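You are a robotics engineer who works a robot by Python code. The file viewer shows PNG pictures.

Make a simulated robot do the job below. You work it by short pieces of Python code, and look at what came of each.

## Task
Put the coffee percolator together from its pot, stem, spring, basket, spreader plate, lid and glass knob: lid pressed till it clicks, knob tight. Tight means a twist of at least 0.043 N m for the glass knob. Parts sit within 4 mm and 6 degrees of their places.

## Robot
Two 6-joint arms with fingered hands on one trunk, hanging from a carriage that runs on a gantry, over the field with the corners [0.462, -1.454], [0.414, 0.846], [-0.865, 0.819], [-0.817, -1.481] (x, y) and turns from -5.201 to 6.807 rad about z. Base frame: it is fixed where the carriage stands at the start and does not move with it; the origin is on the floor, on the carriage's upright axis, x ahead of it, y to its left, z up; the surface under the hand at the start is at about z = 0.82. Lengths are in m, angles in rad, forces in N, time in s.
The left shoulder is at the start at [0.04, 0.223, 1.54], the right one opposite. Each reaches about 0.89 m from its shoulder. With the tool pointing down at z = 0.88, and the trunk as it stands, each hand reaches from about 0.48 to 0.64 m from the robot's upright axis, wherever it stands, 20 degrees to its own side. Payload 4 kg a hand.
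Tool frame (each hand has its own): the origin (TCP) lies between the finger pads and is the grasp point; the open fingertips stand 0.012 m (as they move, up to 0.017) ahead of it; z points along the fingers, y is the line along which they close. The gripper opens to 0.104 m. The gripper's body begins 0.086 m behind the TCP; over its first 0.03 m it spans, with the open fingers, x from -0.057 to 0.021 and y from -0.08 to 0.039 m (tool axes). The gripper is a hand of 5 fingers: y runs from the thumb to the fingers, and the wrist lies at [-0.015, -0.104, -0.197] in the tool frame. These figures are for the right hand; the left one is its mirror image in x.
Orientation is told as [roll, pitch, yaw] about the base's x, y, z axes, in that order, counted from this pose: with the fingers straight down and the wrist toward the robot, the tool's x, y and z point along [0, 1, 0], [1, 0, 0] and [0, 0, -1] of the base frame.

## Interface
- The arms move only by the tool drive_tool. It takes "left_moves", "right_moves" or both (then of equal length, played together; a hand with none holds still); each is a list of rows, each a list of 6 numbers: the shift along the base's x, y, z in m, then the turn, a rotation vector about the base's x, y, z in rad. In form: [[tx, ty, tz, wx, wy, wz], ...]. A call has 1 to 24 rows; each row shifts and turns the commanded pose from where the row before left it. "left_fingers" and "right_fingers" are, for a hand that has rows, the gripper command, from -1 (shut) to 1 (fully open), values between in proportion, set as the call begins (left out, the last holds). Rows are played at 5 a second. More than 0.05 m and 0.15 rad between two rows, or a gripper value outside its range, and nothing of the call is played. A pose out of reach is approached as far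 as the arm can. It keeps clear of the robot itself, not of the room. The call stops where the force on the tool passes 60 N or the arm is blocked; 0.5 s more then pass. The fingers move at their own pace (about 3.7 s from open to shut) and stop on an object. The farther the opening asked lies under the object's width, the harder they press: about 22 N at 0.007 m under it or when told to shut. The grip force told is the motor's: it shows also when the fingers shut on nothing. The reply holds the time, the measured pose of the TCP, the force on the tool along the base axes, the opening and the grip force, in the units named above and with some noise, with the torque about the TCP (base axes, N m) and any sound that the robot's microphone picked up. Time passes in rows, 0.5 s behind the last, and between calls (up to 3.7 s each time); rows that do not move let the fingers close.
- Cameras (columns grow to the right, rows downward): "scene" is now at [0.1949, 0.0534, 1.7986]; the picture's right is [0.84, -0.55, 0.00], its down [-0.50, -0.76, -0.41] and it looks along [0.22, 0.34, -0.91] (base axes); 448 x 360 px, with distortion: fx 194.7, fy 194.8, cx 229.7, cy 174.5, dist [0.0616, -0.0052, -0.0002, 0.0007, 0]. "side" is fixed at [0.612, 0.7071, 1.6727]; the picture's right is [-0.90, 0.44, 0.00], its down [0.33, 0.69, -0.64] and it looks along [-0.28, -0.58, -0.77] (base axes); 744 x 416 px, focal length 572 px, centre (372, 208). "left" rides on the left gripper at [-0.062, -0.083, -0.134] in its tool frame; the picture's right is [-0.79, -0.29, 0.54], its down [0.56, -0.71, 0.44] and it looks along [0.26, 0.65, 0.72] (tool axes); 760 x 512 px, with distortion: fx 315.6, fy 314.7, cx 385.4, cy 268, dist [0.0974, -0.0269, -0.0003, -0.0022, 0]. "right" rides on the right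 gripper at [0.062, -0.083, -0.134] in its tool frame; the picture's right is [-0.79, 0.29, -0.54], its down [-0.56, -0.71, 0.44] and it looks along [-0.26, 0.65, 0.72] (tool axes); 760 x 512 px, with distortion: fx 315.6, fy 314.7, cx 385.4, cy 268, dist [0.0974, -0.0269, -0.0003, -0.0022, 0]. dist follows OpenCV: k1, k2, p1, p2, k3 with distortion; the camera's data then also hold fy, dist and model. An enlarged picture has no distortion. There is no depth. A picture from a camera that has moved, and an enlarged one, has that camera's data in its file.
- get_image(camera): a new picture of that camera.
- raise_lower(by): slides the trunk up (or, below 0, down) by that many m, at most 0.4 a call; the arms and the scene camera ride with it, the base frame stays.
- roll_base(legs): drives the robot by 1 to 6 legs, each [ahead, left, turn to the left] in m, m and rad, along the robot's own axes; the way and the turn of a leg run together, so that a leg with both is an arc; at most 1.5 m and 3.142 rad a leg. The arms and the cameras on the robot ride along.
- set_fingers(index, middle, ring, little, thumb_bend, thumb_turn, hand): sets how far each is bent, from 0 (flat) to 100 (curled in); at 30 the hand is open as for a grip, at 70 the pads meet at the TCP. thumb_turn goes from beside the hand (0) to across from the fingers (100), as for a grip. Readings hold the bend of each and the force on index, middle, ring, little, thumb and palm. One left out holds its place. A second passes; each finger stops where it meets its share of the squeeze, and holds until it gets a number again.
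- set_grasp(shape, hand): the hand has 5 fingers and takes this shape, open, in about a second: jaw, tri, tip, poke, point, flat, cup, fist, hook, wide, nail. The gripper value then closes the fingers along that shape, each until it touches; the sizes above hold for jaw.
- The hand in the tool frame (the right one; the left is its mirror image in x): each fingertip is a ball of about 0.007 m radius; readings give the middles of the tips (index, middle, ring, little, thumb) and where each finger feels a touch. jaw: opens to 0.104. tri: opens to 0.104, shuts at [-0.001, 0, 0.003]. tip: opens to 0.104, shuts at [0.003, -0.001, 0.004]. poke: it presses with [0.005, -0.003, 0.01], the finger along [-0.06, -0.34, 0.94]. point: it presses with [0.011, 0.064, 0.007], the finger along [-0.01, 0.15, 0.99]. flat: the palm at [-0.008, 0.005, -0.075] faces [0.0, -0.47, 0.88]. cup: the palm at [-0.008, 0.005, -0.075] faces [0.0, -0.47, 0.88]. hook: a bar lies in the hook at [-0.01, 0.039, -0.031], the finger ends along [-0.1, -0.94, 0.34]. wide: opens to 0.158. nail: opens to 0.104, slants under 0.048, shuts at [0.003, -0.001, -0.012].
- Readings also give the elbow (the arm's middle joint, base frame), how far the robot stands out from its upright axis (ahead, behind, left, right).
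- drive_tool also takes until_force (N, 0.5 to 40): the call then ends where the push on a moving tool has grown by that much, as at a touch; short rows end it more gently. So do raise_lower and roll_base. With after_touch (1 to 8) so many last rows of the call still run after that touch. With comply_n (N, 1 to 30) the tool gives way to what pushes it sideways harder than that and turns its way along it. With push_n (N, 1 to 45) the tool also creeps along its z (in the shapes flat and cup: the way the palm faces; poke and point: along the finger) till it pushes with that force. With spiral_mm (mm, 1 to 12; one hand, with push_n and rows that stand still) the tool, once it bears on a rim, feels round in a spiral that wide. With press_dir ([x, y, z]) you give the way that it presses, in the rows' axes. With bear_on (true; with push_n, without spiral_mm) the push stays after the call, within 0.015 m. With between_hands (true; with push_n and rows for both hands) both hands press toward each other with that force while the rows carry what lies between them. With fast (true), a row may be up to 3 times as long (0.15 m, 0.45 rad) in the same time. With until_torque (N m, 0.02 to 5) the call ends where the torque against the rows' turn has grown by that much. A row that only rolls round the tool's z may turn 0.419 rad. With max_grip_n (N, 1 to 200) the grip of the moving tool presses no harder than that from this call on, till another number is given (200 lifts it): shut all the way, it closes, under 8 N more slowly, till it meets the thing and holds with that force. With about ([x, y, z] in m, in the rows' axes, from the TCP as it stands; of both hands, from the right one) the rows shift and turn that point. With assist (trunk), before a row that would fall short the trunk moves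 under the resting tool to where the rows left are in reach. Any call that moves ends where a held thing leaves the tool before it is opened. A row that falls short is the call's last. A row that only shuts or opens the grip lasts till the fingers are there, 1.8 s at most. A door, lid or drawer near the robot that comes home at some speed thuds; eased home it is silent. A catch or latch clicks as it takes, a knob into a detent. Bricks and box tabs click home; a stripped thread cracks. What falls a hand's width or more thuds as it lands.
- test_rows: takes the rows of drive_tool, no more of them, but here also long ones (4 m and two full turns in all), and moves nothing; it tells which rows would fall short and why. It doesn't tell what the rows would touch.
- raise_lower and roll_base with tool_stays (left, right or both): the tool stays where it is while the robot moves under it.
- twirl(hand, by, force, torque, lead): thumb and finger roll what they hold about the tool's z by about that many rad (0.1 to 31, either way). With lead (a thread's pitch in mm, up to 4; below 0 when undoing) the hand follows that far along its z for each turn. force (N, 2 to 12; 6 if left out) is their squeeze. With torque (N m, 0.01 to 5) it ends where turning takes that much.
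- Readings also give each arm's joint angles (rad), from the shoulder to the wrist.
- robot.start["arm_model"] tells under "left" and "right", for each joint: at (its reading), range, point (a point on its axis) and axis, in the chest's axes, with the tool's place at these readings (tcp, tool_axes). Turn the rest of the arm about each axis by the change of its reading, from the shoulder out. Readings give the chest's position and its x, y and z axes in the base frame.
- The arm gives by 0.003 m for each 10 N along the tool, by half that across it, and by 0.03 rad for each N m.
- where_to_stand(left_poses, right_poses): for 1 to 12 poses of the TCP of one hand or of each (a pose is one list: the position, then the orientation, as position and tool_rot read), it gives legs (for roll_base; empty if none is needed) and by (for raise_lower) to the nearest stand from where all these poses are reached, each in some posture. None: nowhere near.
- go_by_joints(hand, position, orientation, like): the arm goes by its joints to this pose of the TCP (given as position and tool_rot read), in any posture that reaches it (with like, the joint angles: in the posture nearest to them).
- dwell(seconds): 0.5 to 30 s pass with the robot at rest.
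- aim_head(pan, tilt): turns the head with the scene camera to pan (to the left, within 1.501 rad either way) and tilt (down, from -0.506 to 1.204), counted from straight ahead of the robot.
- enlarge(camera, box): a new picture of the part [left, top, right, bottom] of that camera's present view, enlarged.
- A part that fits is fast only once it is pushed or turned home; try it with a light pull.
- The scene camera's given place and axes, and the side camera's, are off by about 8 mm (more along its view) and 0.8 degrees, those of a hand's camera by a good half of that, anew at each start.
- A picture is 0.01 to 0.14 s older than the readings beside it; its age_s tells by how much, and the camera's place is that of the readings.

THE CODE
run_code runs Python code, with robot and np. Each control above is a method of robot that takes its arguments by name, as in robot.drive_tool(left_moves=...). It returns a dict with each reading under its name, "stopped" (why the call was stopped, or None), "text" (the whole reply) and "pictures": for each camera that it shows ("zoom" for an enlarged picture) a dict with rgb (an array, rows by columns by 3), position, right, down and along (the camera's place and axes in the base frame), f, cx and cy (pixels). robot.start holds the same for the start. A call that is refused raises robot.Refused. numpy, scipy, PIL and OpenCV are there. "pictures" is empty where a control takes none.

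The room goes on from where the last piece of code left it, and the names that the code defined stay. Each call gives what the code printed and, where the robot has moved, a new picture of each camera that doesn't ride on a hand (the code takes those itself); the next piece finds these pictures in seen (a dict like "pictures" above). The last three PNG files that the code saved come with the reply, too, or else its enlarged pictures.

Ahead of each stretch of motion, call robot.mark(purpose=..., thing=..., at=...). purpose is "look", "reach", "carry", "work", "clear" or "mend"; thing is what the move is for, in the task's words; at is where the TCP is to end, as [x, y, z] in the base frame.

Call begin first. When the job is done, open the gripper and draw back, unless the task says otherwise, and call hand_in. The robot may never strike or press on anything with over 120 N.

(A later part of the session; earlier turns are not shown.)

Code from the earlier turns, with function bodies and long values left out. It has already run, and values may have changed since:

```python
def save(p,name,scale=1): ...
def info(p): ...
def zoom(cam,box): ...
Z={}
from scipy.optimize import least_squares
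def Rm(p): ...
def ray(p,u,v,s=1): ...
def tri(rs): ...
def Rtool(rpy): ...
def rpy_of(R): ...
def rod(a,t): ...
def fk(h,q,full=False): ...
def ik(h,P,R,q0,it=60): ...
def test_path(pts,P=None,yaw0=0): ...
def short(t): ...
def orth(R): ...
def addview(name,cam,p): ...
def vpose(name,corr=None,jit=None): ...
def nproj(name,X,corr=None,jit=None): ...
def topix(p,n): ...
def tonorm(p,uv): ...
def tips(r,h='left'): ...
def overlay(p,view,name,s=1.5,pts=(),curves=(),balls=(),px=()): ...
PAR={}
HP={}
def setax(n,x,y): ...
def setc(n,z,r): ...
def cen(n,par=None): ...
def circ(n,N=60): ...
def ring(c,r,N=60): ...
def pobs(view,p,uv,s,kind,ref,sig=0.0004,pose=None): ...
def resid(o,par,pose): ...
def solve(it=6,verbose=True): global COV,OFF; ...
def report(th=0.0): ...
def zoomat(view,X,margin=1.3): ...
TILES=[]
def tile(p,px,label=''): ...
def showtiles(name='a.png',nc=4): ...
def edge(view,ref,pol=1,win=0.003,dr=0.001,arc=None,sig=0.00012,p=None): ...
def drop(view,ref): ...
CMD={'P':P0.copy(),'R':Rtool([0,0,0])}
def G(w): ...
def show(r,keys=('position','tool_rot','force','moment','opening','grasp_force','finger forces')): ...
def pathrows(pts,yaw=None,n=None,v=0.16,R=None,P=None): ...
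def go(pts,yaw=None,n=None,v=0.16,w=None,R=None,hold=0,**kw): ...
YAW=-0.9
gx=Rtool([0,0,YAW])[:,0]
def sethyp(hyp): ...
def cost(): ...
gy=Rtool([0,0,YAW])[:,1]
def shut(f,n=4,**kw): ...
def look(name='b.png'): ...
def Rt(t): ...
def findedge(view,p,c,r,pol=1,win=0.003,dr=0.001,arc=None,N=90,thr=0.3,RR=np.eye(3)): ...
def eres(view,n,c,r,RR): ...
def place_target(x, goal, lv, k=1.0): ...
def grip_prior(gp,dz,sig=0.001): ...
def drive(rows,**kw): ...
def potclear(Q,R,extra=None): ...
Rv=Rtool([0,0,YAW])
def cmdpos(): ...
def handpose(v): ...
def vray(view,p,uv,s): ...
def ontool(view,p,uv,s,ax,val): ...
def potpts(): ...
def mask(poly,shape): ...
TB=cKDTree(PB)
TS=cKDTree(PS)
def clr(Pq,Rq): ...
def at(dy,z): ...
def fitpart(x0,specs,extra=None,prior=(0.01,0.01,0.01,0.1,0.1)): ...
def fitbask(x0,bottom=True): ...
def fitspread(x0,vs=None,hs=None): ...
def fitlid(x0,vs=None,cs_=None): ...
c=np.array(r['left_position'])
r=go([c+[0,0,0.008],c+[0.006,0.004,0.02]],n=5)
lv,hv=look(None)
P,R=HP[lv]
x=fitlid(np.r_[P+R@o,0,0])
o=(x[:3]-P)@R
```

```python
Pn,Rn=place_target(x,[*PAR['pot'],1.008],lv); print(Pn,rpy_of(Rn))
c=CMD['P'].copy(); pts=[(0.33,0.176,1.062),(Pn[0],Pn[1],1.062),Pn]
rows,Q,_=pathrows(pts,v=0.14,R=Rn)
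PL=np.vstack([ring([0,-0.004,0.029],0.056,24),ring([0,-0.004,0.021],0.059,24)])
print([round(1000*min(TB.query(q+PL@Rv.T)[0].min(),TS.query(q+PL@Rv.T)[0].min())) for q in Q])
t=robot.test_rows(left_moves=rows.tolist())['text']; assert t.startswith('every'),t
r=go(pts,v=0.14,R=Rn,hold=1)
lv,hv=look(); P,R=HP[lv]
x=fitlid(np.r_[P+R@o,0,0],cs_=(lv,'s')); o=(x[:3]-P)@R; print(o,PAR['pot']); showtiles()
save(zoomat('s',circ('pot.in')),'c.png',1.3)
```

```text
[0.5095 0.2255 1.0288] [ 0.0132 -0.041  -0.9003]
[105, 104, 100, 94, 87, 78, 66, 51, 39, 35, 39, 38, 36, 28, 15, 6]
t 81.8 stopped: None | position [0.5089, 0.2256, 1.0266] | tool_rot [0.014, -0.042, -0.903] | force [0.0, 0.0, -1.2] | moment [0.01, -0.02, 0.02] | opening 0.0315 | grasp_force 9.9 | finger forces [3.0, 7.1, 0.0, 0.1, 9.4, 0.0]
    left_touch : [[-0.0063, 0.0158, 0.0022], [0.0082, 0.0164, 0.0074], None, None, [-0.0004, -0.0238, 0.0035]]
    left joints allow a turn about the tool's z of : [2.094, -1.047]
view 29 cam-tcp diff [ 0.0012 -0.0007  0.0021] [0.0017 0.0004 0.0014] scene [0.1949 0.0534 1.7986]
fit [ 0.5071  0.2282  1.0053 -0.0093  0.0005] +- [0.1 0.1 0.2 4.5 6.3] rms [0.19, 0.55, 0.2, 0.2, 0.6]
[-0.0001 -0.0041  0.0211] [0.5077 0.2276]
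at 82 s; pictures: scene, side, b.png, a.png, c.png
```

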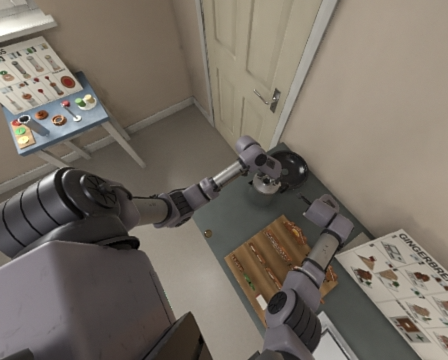

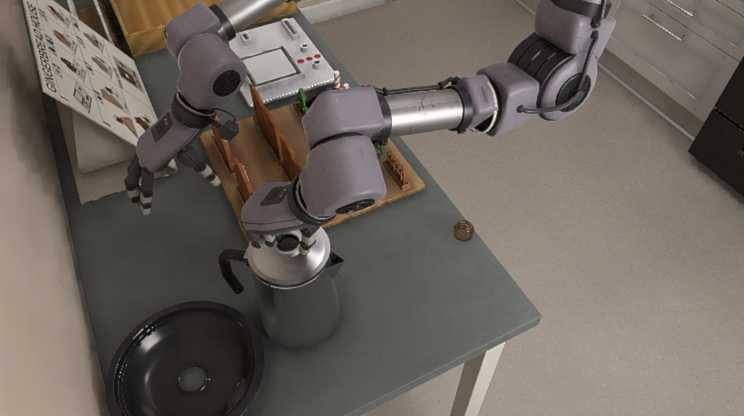

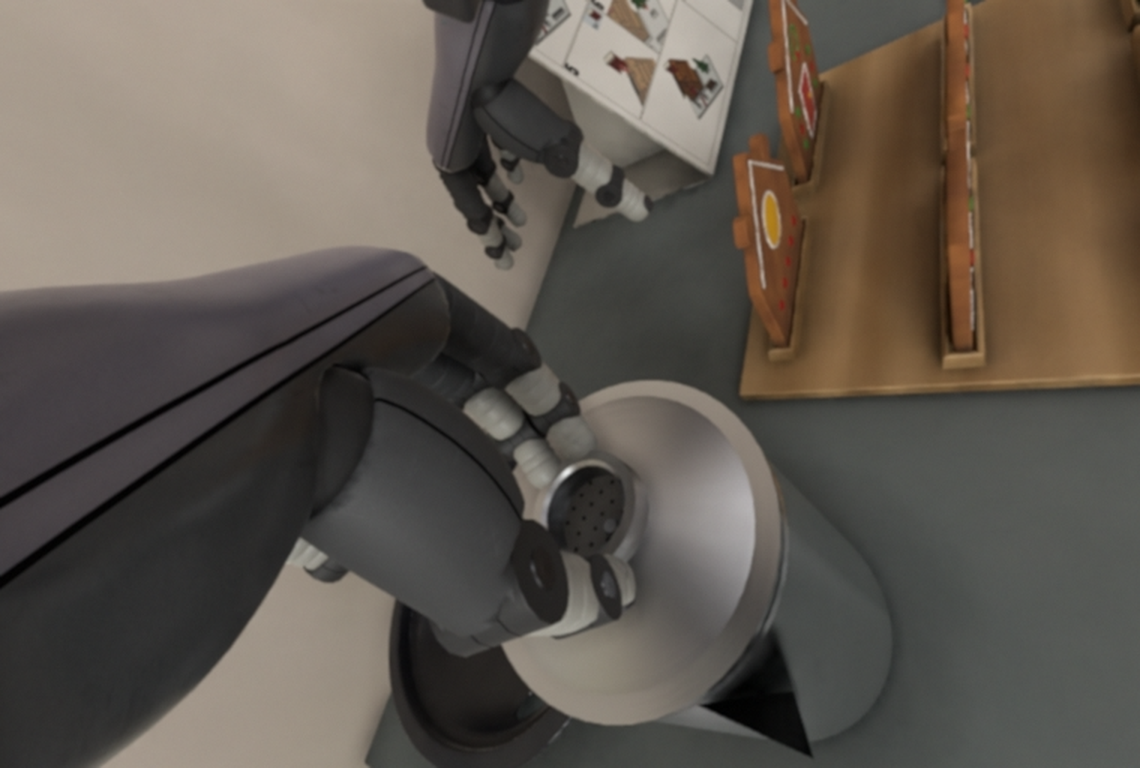

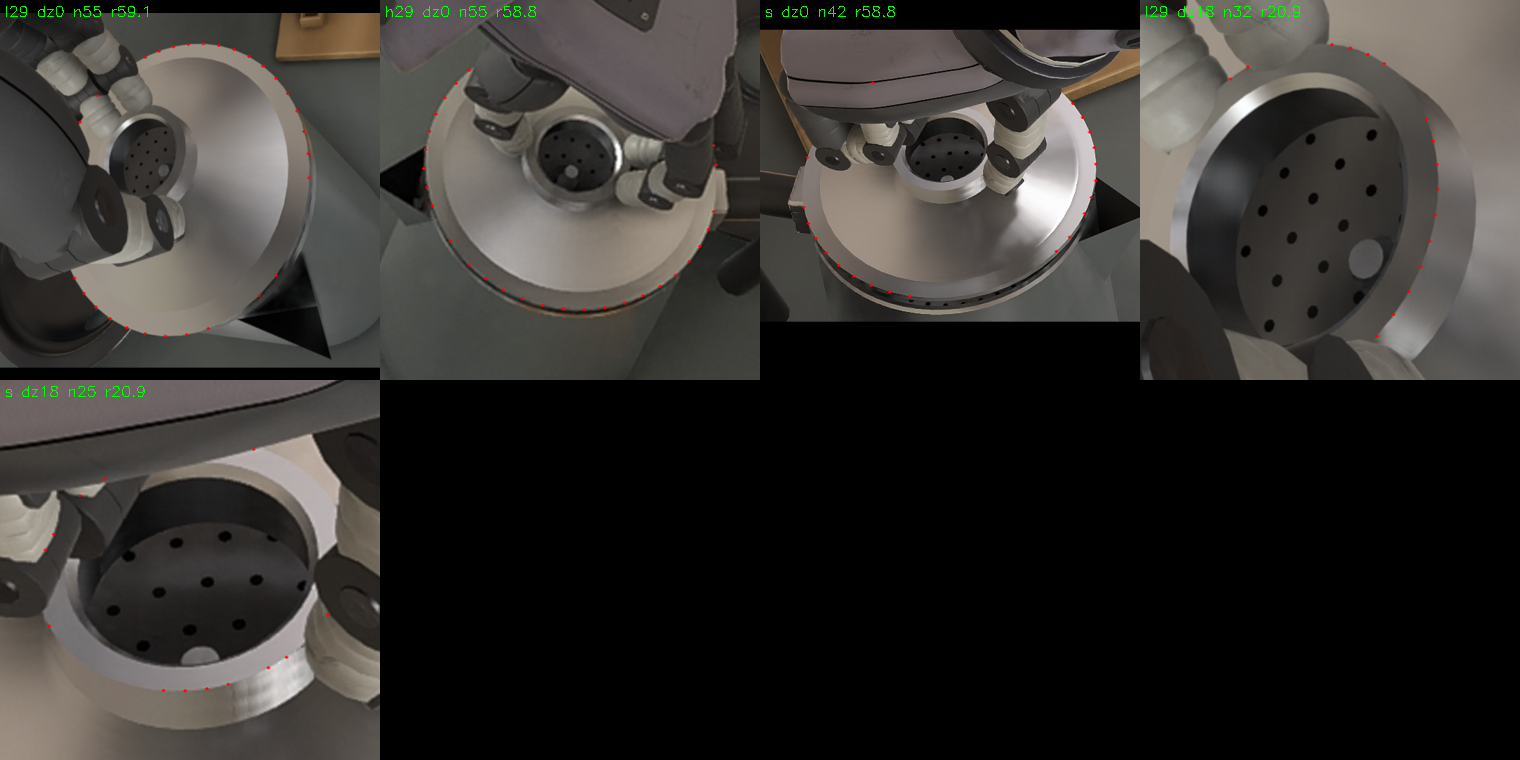

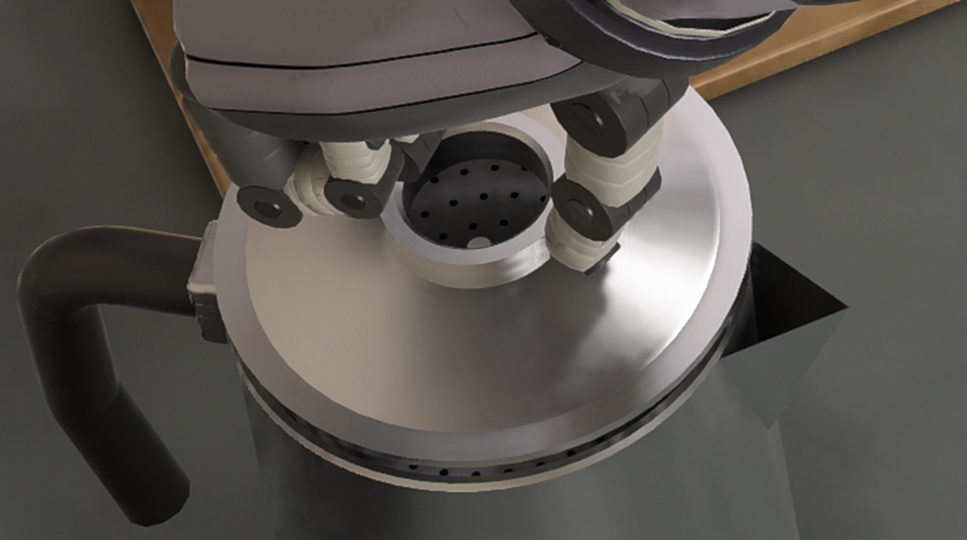

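```python
r=drive([[0.0005,-0.0005,-0.001,0.005,0,0]]+[[0,0,-0.0015,0,0,0]]*9,until_force=4)
lv,hv=look(None); P,R=HP[lv]
x=fitlid(np.r_[P+R@o,0,0]); o=(x[:3]-P)@R; print(o,PAR['pot']); showtiles()
save(zoomat('s',circ('pot.in')),'c.png',1.3)
```

```text
t 84.1 stopped: stopped in row 9 (left hand): the force on the tool changed by as much as was asked; the commanded pose now lies on the row's line, as far along as the tool got | position [0.5102, 0.2244, 1.0187] | tool_rot [0.017, -0.04, -0.903] | force [-1.2, 0.5, 0.2] | moment [-0.02, -0.02, 0.03] | opening 0.0328 | grasp_force 9.7 | finger forces [3.0, 8.8, 0.0, 0.1, 10.4, 0.0]
    left_touch : [[-0.0055, 0.0161, 0.0032], [0.0083, 0.0162, 0.0086], None, None, [-0.0005, -0.0256, 0.0028]]
    left joints allow a turn about the tool's z of : [2.094, -1.047]
    stopped in row 9 (left hand) : the force on the tool changed by as much as was asked; the commanded pose now lies on the row's line, as far along as the tool got
view 30 cam-tcp diff [0.0024 0.0011 0.001 ] [ 0.0001 -0.0001  0.0023] scene [0.1949 0.0534 1.7985]
fit [ 0.5082  0.2275  0.9979 -0.0069  0.0032] +- [0.1 0.1 0.2 5.2 6. ] rms [0.24, 0.29, 0.23, 0.19]
[ 0.     -0.0045  0.0207] [0.5077 0.2276]
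at 84 s; pictures: scene, side, a.png, c.png
```

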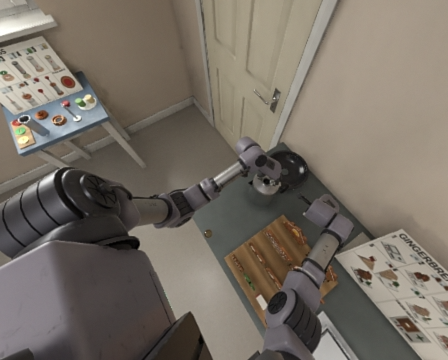

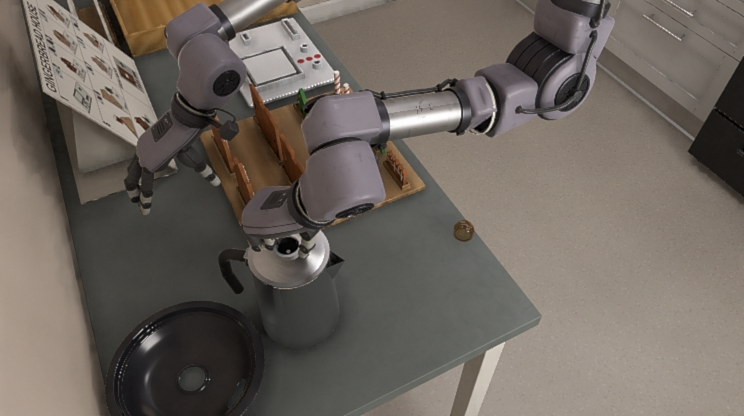

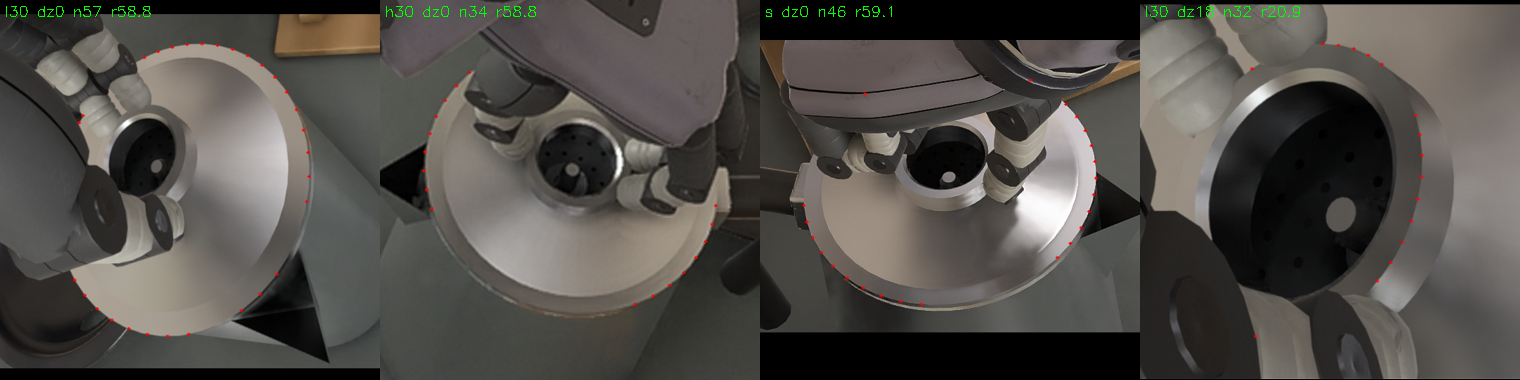

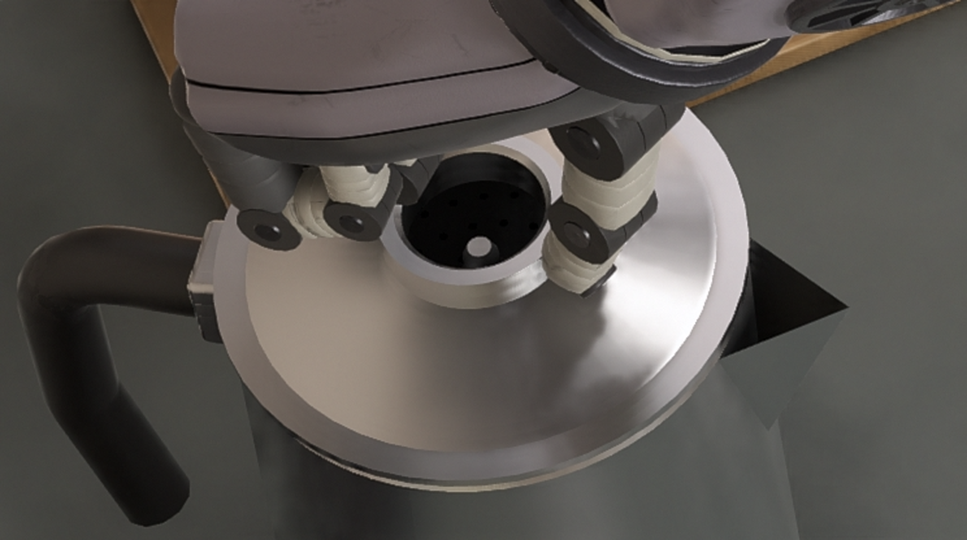

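```python
robot.mark(purpose='work',thing='lid',at=[float(CMD['P'][0]),float(CMD['P'][1]),1.016])
r=drive([[0,0,-0.0015]]*10,until_force=26)
lv,hv=look(None); P,R=HP[lv]
x=fitlid(np.r_[x[:2],0.9965,0,0]); o=(x[:3]-P)@R; print(o,PAR['pot']); showtiles()
save(zoomat('s',circ('pot.in')),'c.png',1.3)
```

```text
t 86.6 stopped: stopped in row 10 (left hand): the force on the tool changed by as much as was asked; the commanded pose now lies on the row's line, as far along as the tool got | position [0.5098, 0.2246, 1.0176] | tool_rot [0.02, -0.038, -0.902] | force [1.0, -0.8, 1.5] | moment [-0.04, -0.08, 0.05] | opening 0.0338 | grasp_force 10.6 | finger forces [3.4, 11.0, 0.0, 0.1, 9.7, 0.1]
    left_touch : [[-0.0061, 0.0159, 0.0033], [0.0062, 0.0161, 0.0079], None, None, [-0.0003, -0.0255, 0.0028]]
    left joints allow a turn about the tool's z of : [2.094, -1.047]
    heard : snap
    stopped in row 10 (left hand) : the force on the tool changed by as much as was asked; the commanded pose now lies on the row's line, as far along as the tool got
view 31 cam-tcp diff [0.0006 0.0014 0.0001] [-0.0017 -0.0006  0.0023] scene [0.1951 0.0534 1.7984]
fit [ 0.5079  0.2276  0.9967 -0.0051  0.0007] +- [0.1 0.1 0.2 4.9 5.8] rms [0.1, 0.26, 0.21, 0.09]
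[-0.     -0.0043  0.0207] [0.5077 0.2276]
at 87 s; pictures: scene, side, a.png, c.png
```

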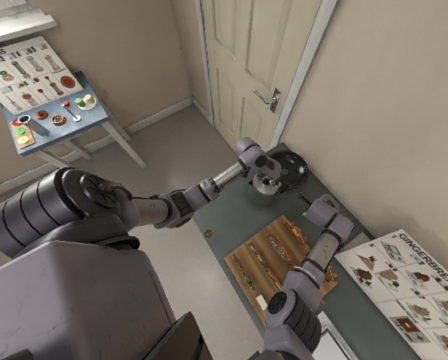

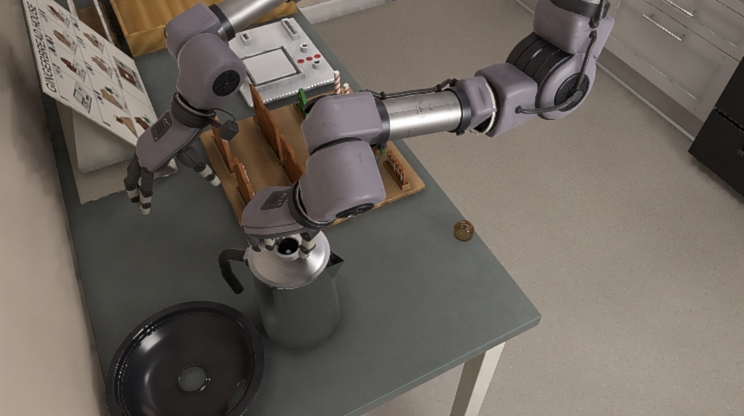

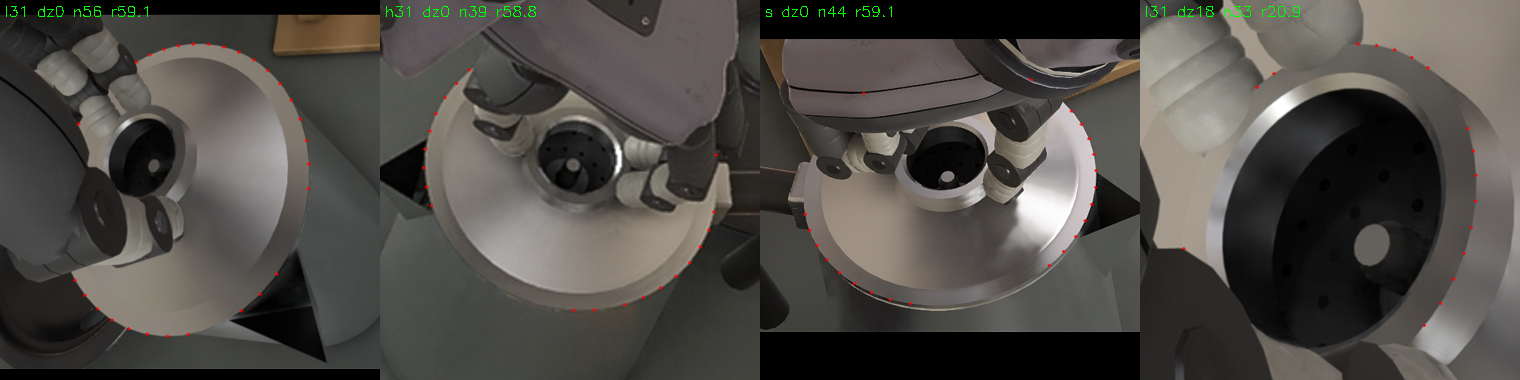

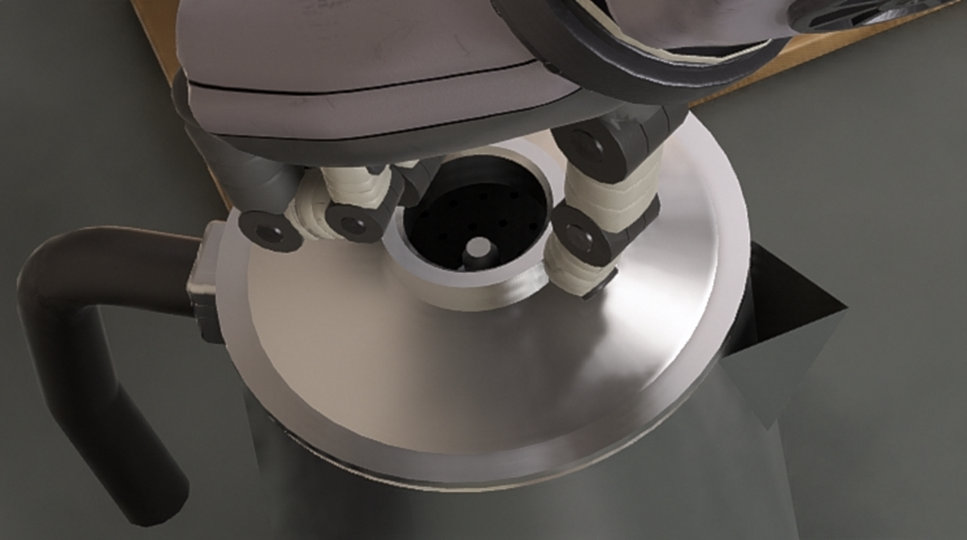

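```python
r=drive([[0,0,0.001],[0,0,0.0008]]+[[0,0,0]]*3)
lv,hv=look(None); P,R=HP[lv]
x=fitlid(np.r_[x[:2],0.9965,0,0]); TILES.clear()
print(Z['l_knob_v'])
Z['s_knob']=zoomat('s',ring(cen('knob.c'),0.026)); Z['h_knob']=zoomat(hv,ring(cen('knob.c'),0.026)); Z['h_knob_v']=hv
def crop(p,view,X,half,s):
    u=topix(p,nproj(view,X))[0]; a=np.maximum((u-half).astype(int),0); q=dict(p); q['rgb']=p['rgb'][a[1]:a[1]+2*half,a[0]:a[0]+2*half].copy(); q['cx']=p['cx']-a[0]; q['cy']=p['cy']-a[1]; return q
Z['s_k']=crop(Z['s_knob'],'s',cen('knob.c'),90,1); Z['h_k']=crop(Z['h_knob'],hv,cen('knob.c'),36,1)
save(Z['s_k'],'a.png',5); save(Z['h_k'],'b.png',10)
```

```text
t 87.6 stopped: None | position [0.5079, 0.2251, 1.017] | tool_rot [0.021, -0.036, -0.901] | force [0.8, -1.5, -2.9] | moment [0.0, -0.03, -0.04] | opening 0.0326 | grasp_force 10.3 | finger forces [3.3, 8.4, 0.0, 0.0, 9.2, 0.1]
    left_mean force : [1.55, -1.54, -2.58]
    left_touch : [[-0.006, 0.0164, 0.0032], [0.008, 0.0163, 0.0056], None, None, [-0.0001, -0.0235, 0.0026]]
    right_mean force : [0.03, 0.0, 0.05]
    left joints allow a turn about the tool's z of : [2.094, -1.047]
view 32 cam-tcp diff [0.0021 0.0002 0.0009] [-0.001  -0.0006  0.0005] scene [0.1949 0.0533 1.7986]
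fit [ 0.507   0.2276  0.9954  0.0012 -0.0063] +- [0.1 0.1 0.2 5.1 6. ] rms [0.18, 0.43, 0.22, 0.12]
l19
at 88 s; pictures: scene, side, a.png, b.png
```

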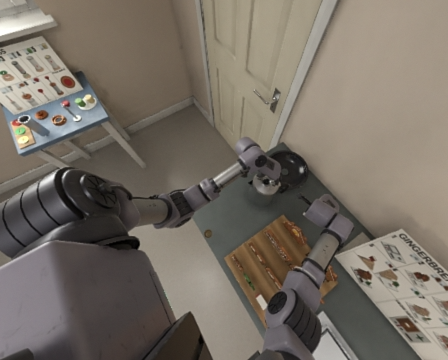

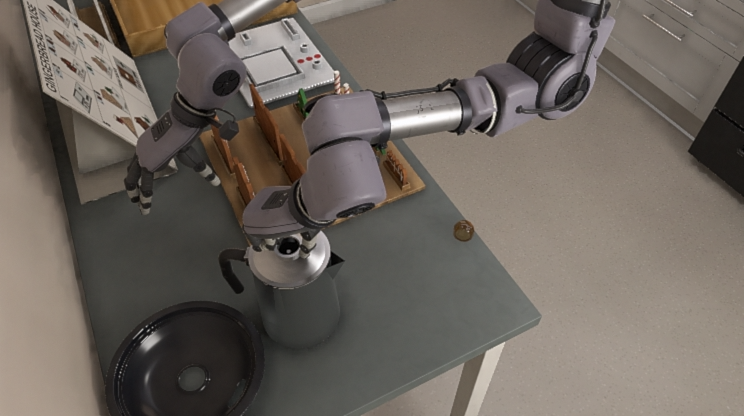

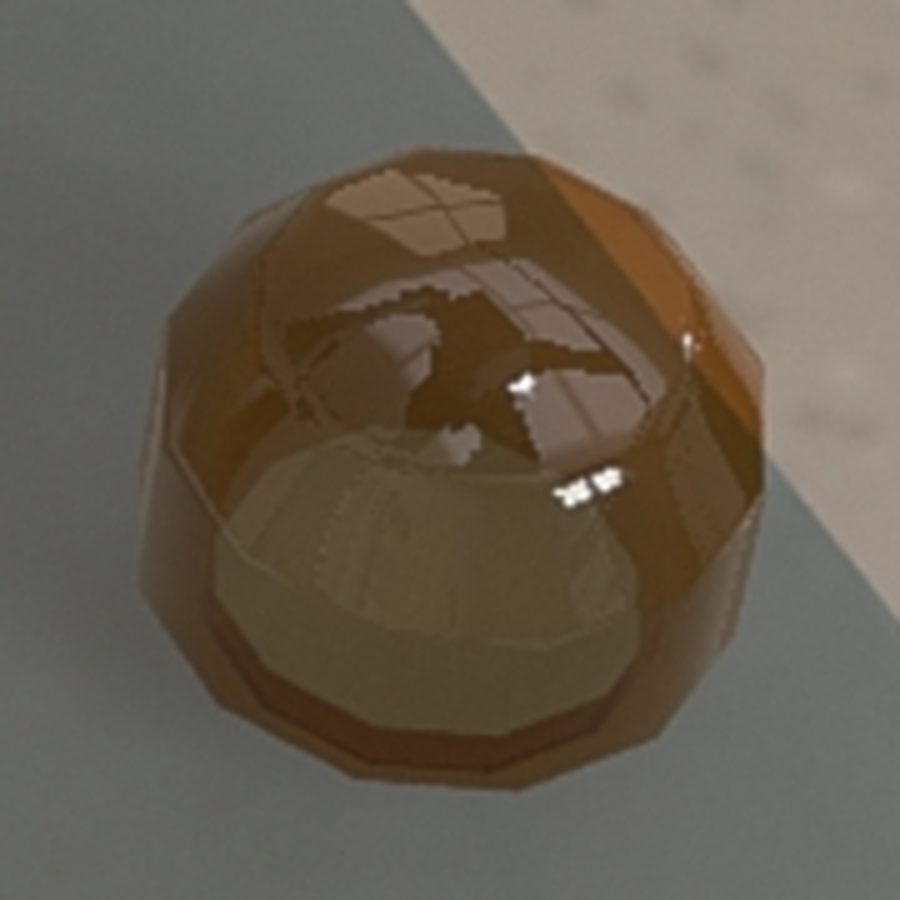

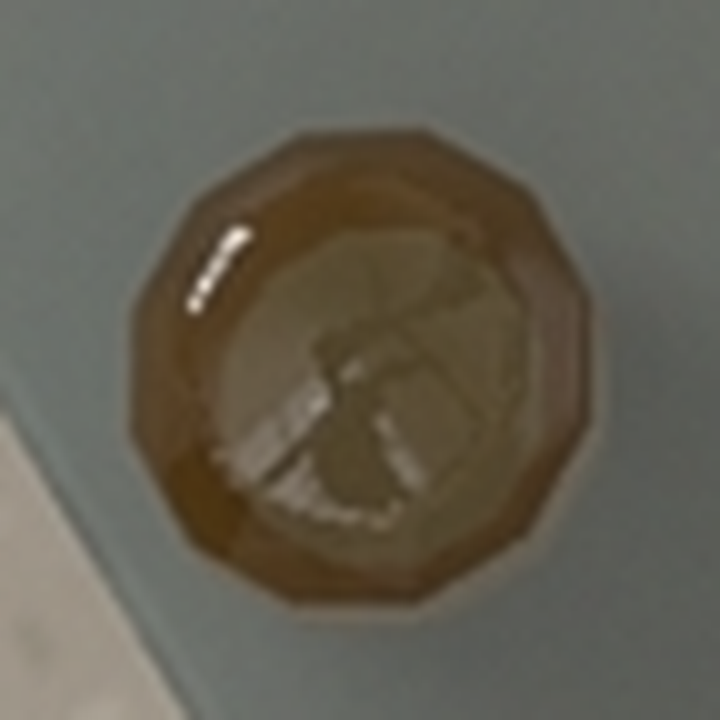

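```python
LID=x.copy()
KO=[('l19',Z['l_knob'],1.5,'lo',[(497,664),(620,656),(748,589),(836,484),(861,372)]),('l19',Z['l_knob'],1.5,'sp',[(541,642),(633,637),(734,585),(800,505)]),('l19',Z['l_knob'],1.5,'up',[(750,153),(293,410),(322,502),(795,237)]),
('s',Z['s_k'],5,'lo',[(140,595),(218,706),(357,779),(522,791),(662,738),(737,632)]),('s',Z['s_k'],5,'up',[(167,322),(763,362),(765,480),(172,442),(535,648)]),('s',Z['s_k'],5,'sp',[(370,762),(495,771),(600,728)]),
('s',Z['s_k'],5,'top',[(320,185),(420,148),(535,155),(637,205)]),('l19',Z['l_knob'],1.5,'top',[(331,243),(390,175),(478,123),(572,101)]),
(hv,Z['h_k'],10,'up',[(303,128),(422,126),(531,185),(594,292),(595,418),(192,545),(128,436),(130,313),(196,196)])]
def kverts(y,k,c=None,ph=None,RR=np.eye(3)):
    z,r={'sp':(0,y[4]),'lo':(y[5],y[6]),'up':(y[7],y[8]),'top':(y[9],y[10])}[k]; t=(y[3] if ph is None else ph)+np.arange(12)*np.pi/6
    return (y[:3] if c is None else c)+np.c_[r*np.cos(t),r*np.sin(t),z+0*t]@RR.T
def kf(y):
    o=[]
    for v,p,s,k,uv in KO:
        V=kverts(y,k); n=nproj(v,V); dist=np.linalg.norm(vpose(v)[0]-y[:3])
        for m in tonorm(p,np.array(uv)/s): d=n-m; o.append(d[np.linalg.norm(d,axis=1).argmin()]*dist*1000)
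    return np.concatenate(o)
best=min((least_squares(kf,[*PAR['knob'],0.8193,ph,0.0155,0.007,0.02,0.021,0.02,0.03,0.014],x_scale=[1e-3]*3+[0.05]+[1e-3]*7) for ph in np.arange(0,0.52,0.1)),key=lambda s:s.cost)
KN=best.x; print(KN,np.std(best.fun))
overlay(Z['l_knob'],'l19','a.png',1.2,pts=np.vstack([kverts(KN,k) for k in ('sp','lo','up','top')]))
```

```text
[0.1752 0.2056 0.8199 0.2394 0.0152 0.0035 0.0195 0.0188 0.0194 0.0272 0.0139] 0.20409811626280508
at 88 s; pictures: a.png
```

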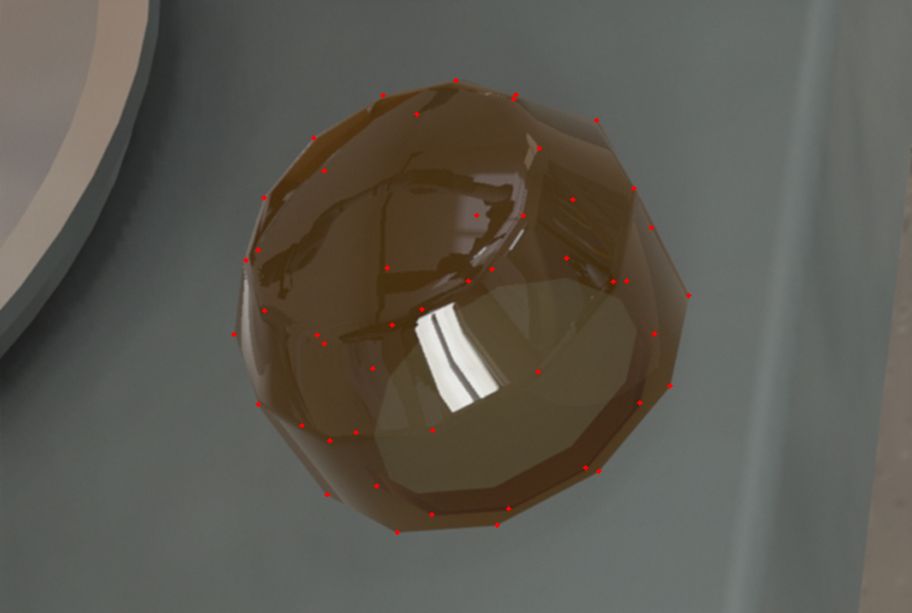

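```python
bp=np.r_[KN[:2],0.876]+0.004*gx+0.0005*gy
c=CMD['P'].copy(); pts=[(c[0]-0.002,c[1],1.06),(0.38,0.22,1.055),(bp[0]+0.005,bp[1],0.93),bp]
rows,Q,_=pathrows(pts,yaw=YAW,v=0.18); print(np.c_[Q,potclear(Q,Rv)])
t=robot.test_rows(left_moves=rows.tolist()+[[0,0,-0.04,0,0,0]])['text']; assert t.startswith('every'),t
robot.mark(purpose='clear',thing='lid',at=[float(c[0]),float(c[1]),1.05])
r=drive([[0,0,0]],left_fingers=G(0.054))
robot.mark(purpose='reach',thing='glass knob',at=[float(bp[0]),float(bp[1]),0.837])
r=go(pts,v=0.18,yaw=YAW,w=0.104)
r=robot.set_grasp(shape='tip',hand='left'); show(r); print(r['left_fingertips'])
lv,hv=look(); P,R=HP[lv]
x=fitlid(np.r_[LID[:3],0,0],vs=(hv,'s'),cs_=('s',hv)); LID=x.copy(); showtiles()
overlay(zoomat(lv,ring(KN[:3]+[0,0,0.014],0.028)),lv,'c.png',1.2,pts=np.vstack([kverts(KN,k) for k in ('sp','lo','up','top')]))
print((KN[:3]-P)@R)
```

```text
[[  0.5098   0.2246   1.0194  11.    ]
 [  0.5078   0.2245   1.0308  23.    ]
 [  0.491    0.224    1.0499  42.    ]
 [  0.4574   0.2228   1.0575  50.    ]
 [  0.4228   0.2215   1.0552  47.    ]
 [  0.3892   0.2199   1.0465  46.    ]
 [  0.3569   0.2183   1.0338  56.    ]
 [  0.3258   0.2165   1.0184  64.    ]
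 [  0.2956   0.2147   1.0011  85.    ]
 [  0.2664   0.2129   0.9823 112.    ]
 [  0.2385   0.2111   0.9617 140.    ]
 [  0.2128   0.2096   0.9384 164.    ]
 [  0.1913   0.2083   0.9112 183.    ]
 [  0.1807   0.2078   0.8874 195.    ]
 [  0.1787   0.2077   0.876  197.    ]]
t 89.1 stopped: None | position [0.5079, 0.2251, 1.0172] | tool_rot [0.019, -0.036, -0.901] | force [-0.3, 0.6, -0.4] | moment [-0.01, -0.02, 0.0] | opening 0.0541 | grasp_force 0.2 | finger forces [0.1, 0.1, 0.1, 0.0, 0.0, 0.0]
    left_mean force : [0.32, -0.64, -0.81]
    right_mean force : [-0.07, 0.18, 0.05]
    left joints allow a turn about the tool's z of : [2.094, -1.047]
t 92.3 stopped: None | position [0.1777, 0.2073, 0.8749] | tool_rot [0.002, -0.004, -0.897] | force [-0.1, -0.2, -0.6] | moment [0.01, -0.02, 0.01] | opening 0.1029 | grasp_force 0.0 | finger forces [0.0, 0.1, 0.1, 0.1, 0.1, 0.0]
    left joints allow a turn about the tool's z of : [2.094, -0.698]
t 93.2 stopped: None | position [0.1777, 0.2075, 0.8753] | tool_rot [0.002, -0.004, -0.897] | force [-1.1, -0.3, 0.0] | moment [-0.01, 0.01, 0.0] | opening 0.0989 | grasp_force 0.2 | finger forces [0.0, 0.0, 0.0, 0.0, 0.0, 0.0]
[[-0.0112, 0.0572, 0.0027], [0.0094, -0.003, -0.0449], [0.0259, -0.0065, -0.0559], [0.0421, -0.0098, -0.0615], [0.0003, -0.0588, 0.0013]]
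view 33 cam-tcp diff [0.0025 0.0015 0.0019] [0.0005 0.0006 0.0008] scene [0.1949 0.0534 1.7986]
fit [ 0.5073  0.2278  0.9962 -0.0012 -0.0022] +- [0.1 0.1 0.1 3.3 4. ] rms [0.15, 0.08, 0.05, 0.09]
[-0.0032 -0.0003  0.0554]
at 93 s; pictures: scene, side, b.png, a.png, c.png
```

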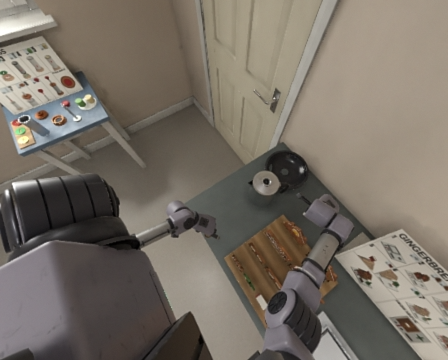

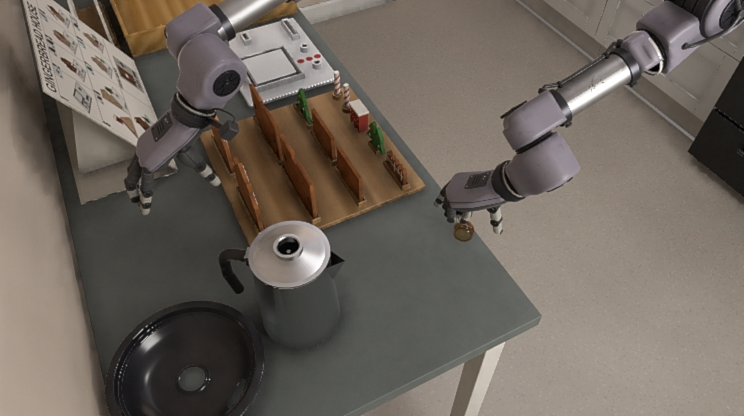

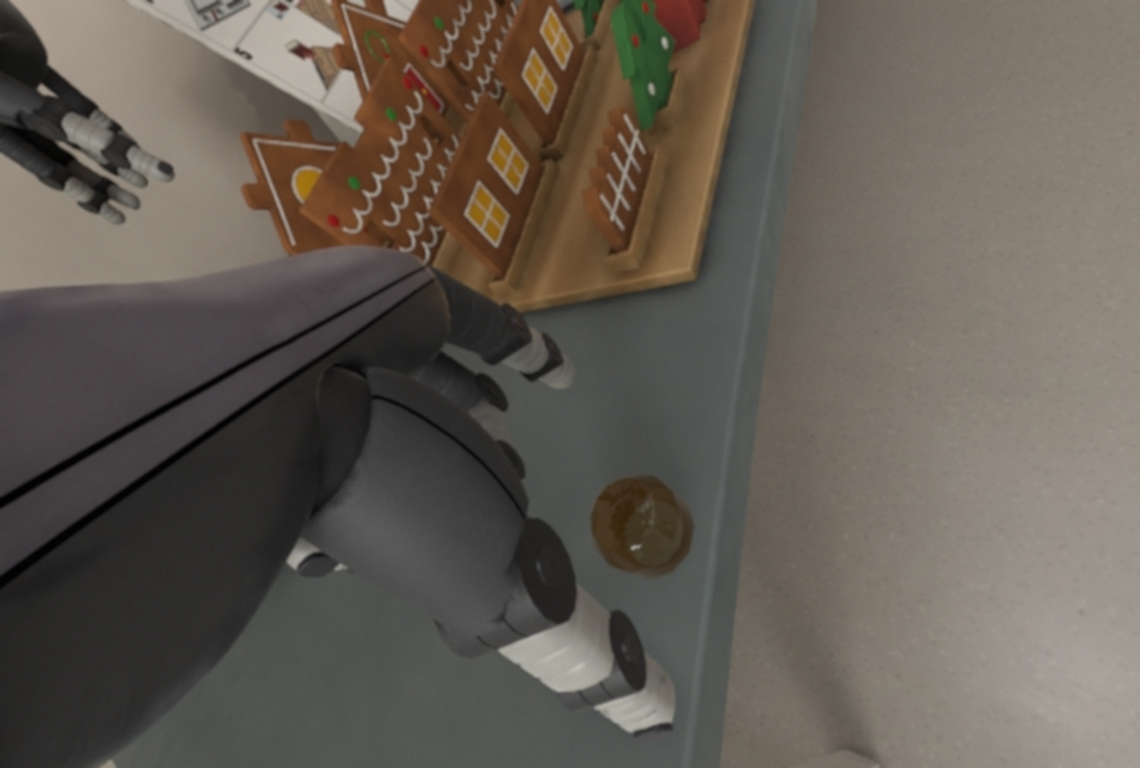

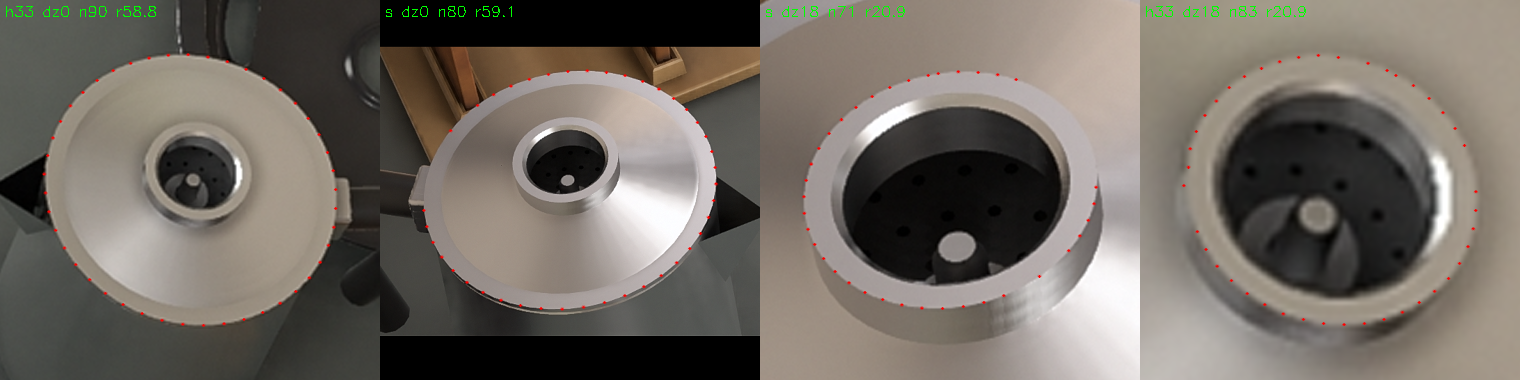

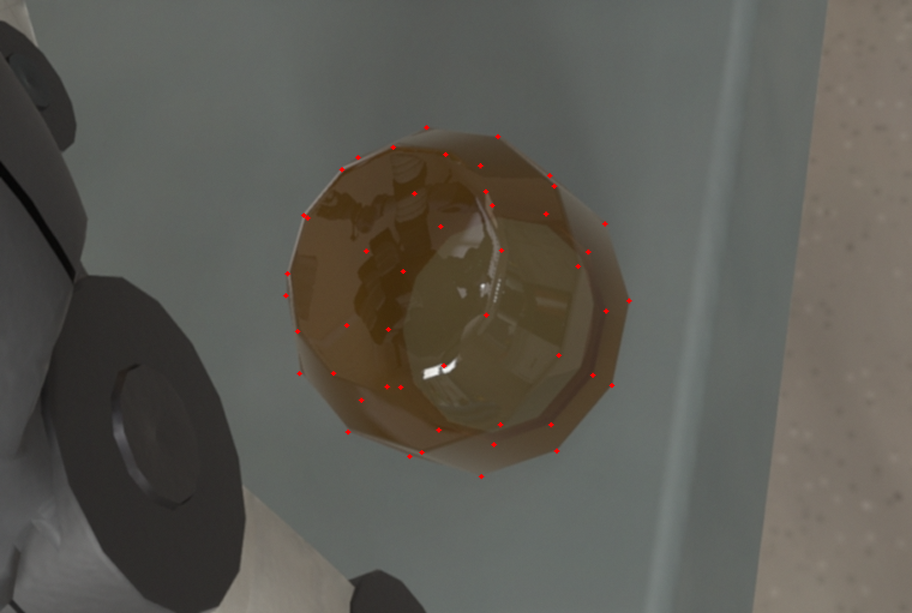

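```python
r=go([CMD['P']+[0.0003,0,-0.0398]],n=7,w=0.048)
print(r['left_fingertips'],(KN[:3]-r['left_position'])@Rv)
```

```text
t 95.1 stopped: None | position [0.1781, 0.2084, 0.8364] | tool_rot [0.002, -0.004, -0.897] | force [0.0, 1.0, 0.3] | moment [0.01, 0.01, 0.01] | opening 0.0481 | grasp_force 0.1 | finger forces [0.1, 0.1, 0.0, 0.0, 0.0, 0.0]
    left joints allow a turn about the tool's z of : [2.094, -0.698]
[[-0.0078, 0.0304, 0.004], [0.0091, -0.0044, -0.0475], [0.026, -0.0065, -0.0546], [0.0421, -0.0098, -0.0615], [0.0001, -0.0318, 0.0025]] [-0.004   0.0004  0.0165]
at 95 s; pictures: scene, side
```

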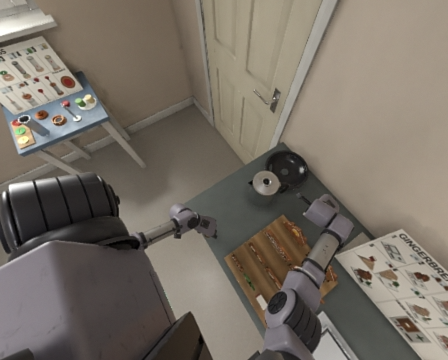

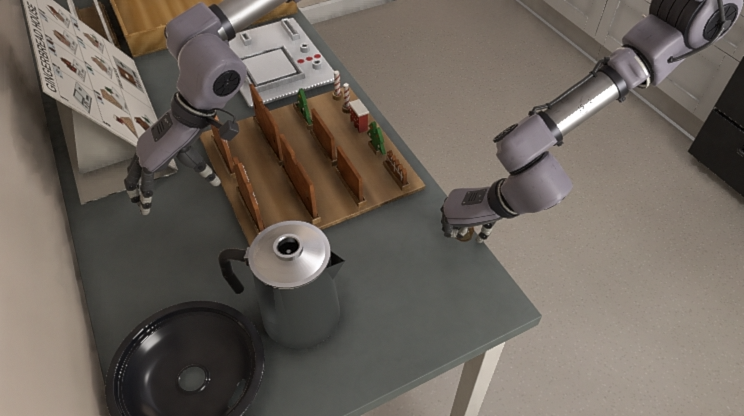

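```python
r=drive([[0,0,0]]*6,left_fingers=-1,max_grip_n=7); print(r['left_fingertips'])
lv,hv=look(None); P,R=HP[lv]
V=np.vstack([kverts(KN,k) for k in ('sp','lo','up','top')])
overlay(zoomat(lv,ring(KN[:3]+[0,0,0.014],0.035)),lv,'c.png',1.2,pts=V)
overlay(zoomat('s',ring(KN[:3]+[0,0,0.014],0.035)),'s','b.png',1.5,pts=V)
print((KN[:3]-P)@R)
```

```text
t 97.3 stopped: None | position [0.178, 0.2084, 0.8362] | tool_rot [0.002, -0.004, -0.897] | force [0.1, -0.1, -0.1] | moment [0.0, 0.0, -0.01] | opening 0.0328 | grasp_force 6.7 | finger forces [6.3, 0.0, 0.0, 0.0, 6.3, 0.1]
    left_mean force : [-0.23, -0.06, 0.21]
    left_touch : [[-0.0053, 0.0171, 0.0034], None, None, None, [0.0, -0.0198, 0.003]]
    right_mean force : [-0.07, 0.3, 0.07]
    left joints allow a turn about the tool's z of : [2.094, -0.698]
[[-0.0073, 0.0223, 0.0037], [0.0089, -0.0024, -0.0571], [0.027, -0.0065, -0.0657], [0.0413, -0.0083, -0.0694], [0.0008, -0.0269, 0.0031]]
view 34 cam-tcp diff [ 0.0022  0.0007 -0.0005] [ 0.0007 -0.0003  0.0015] scene [0.1949 0.0534 1.7986]
[-0.0039  0.0004  0.0163]
at 97 s; pictures: scene, side, c.png, b.png
```

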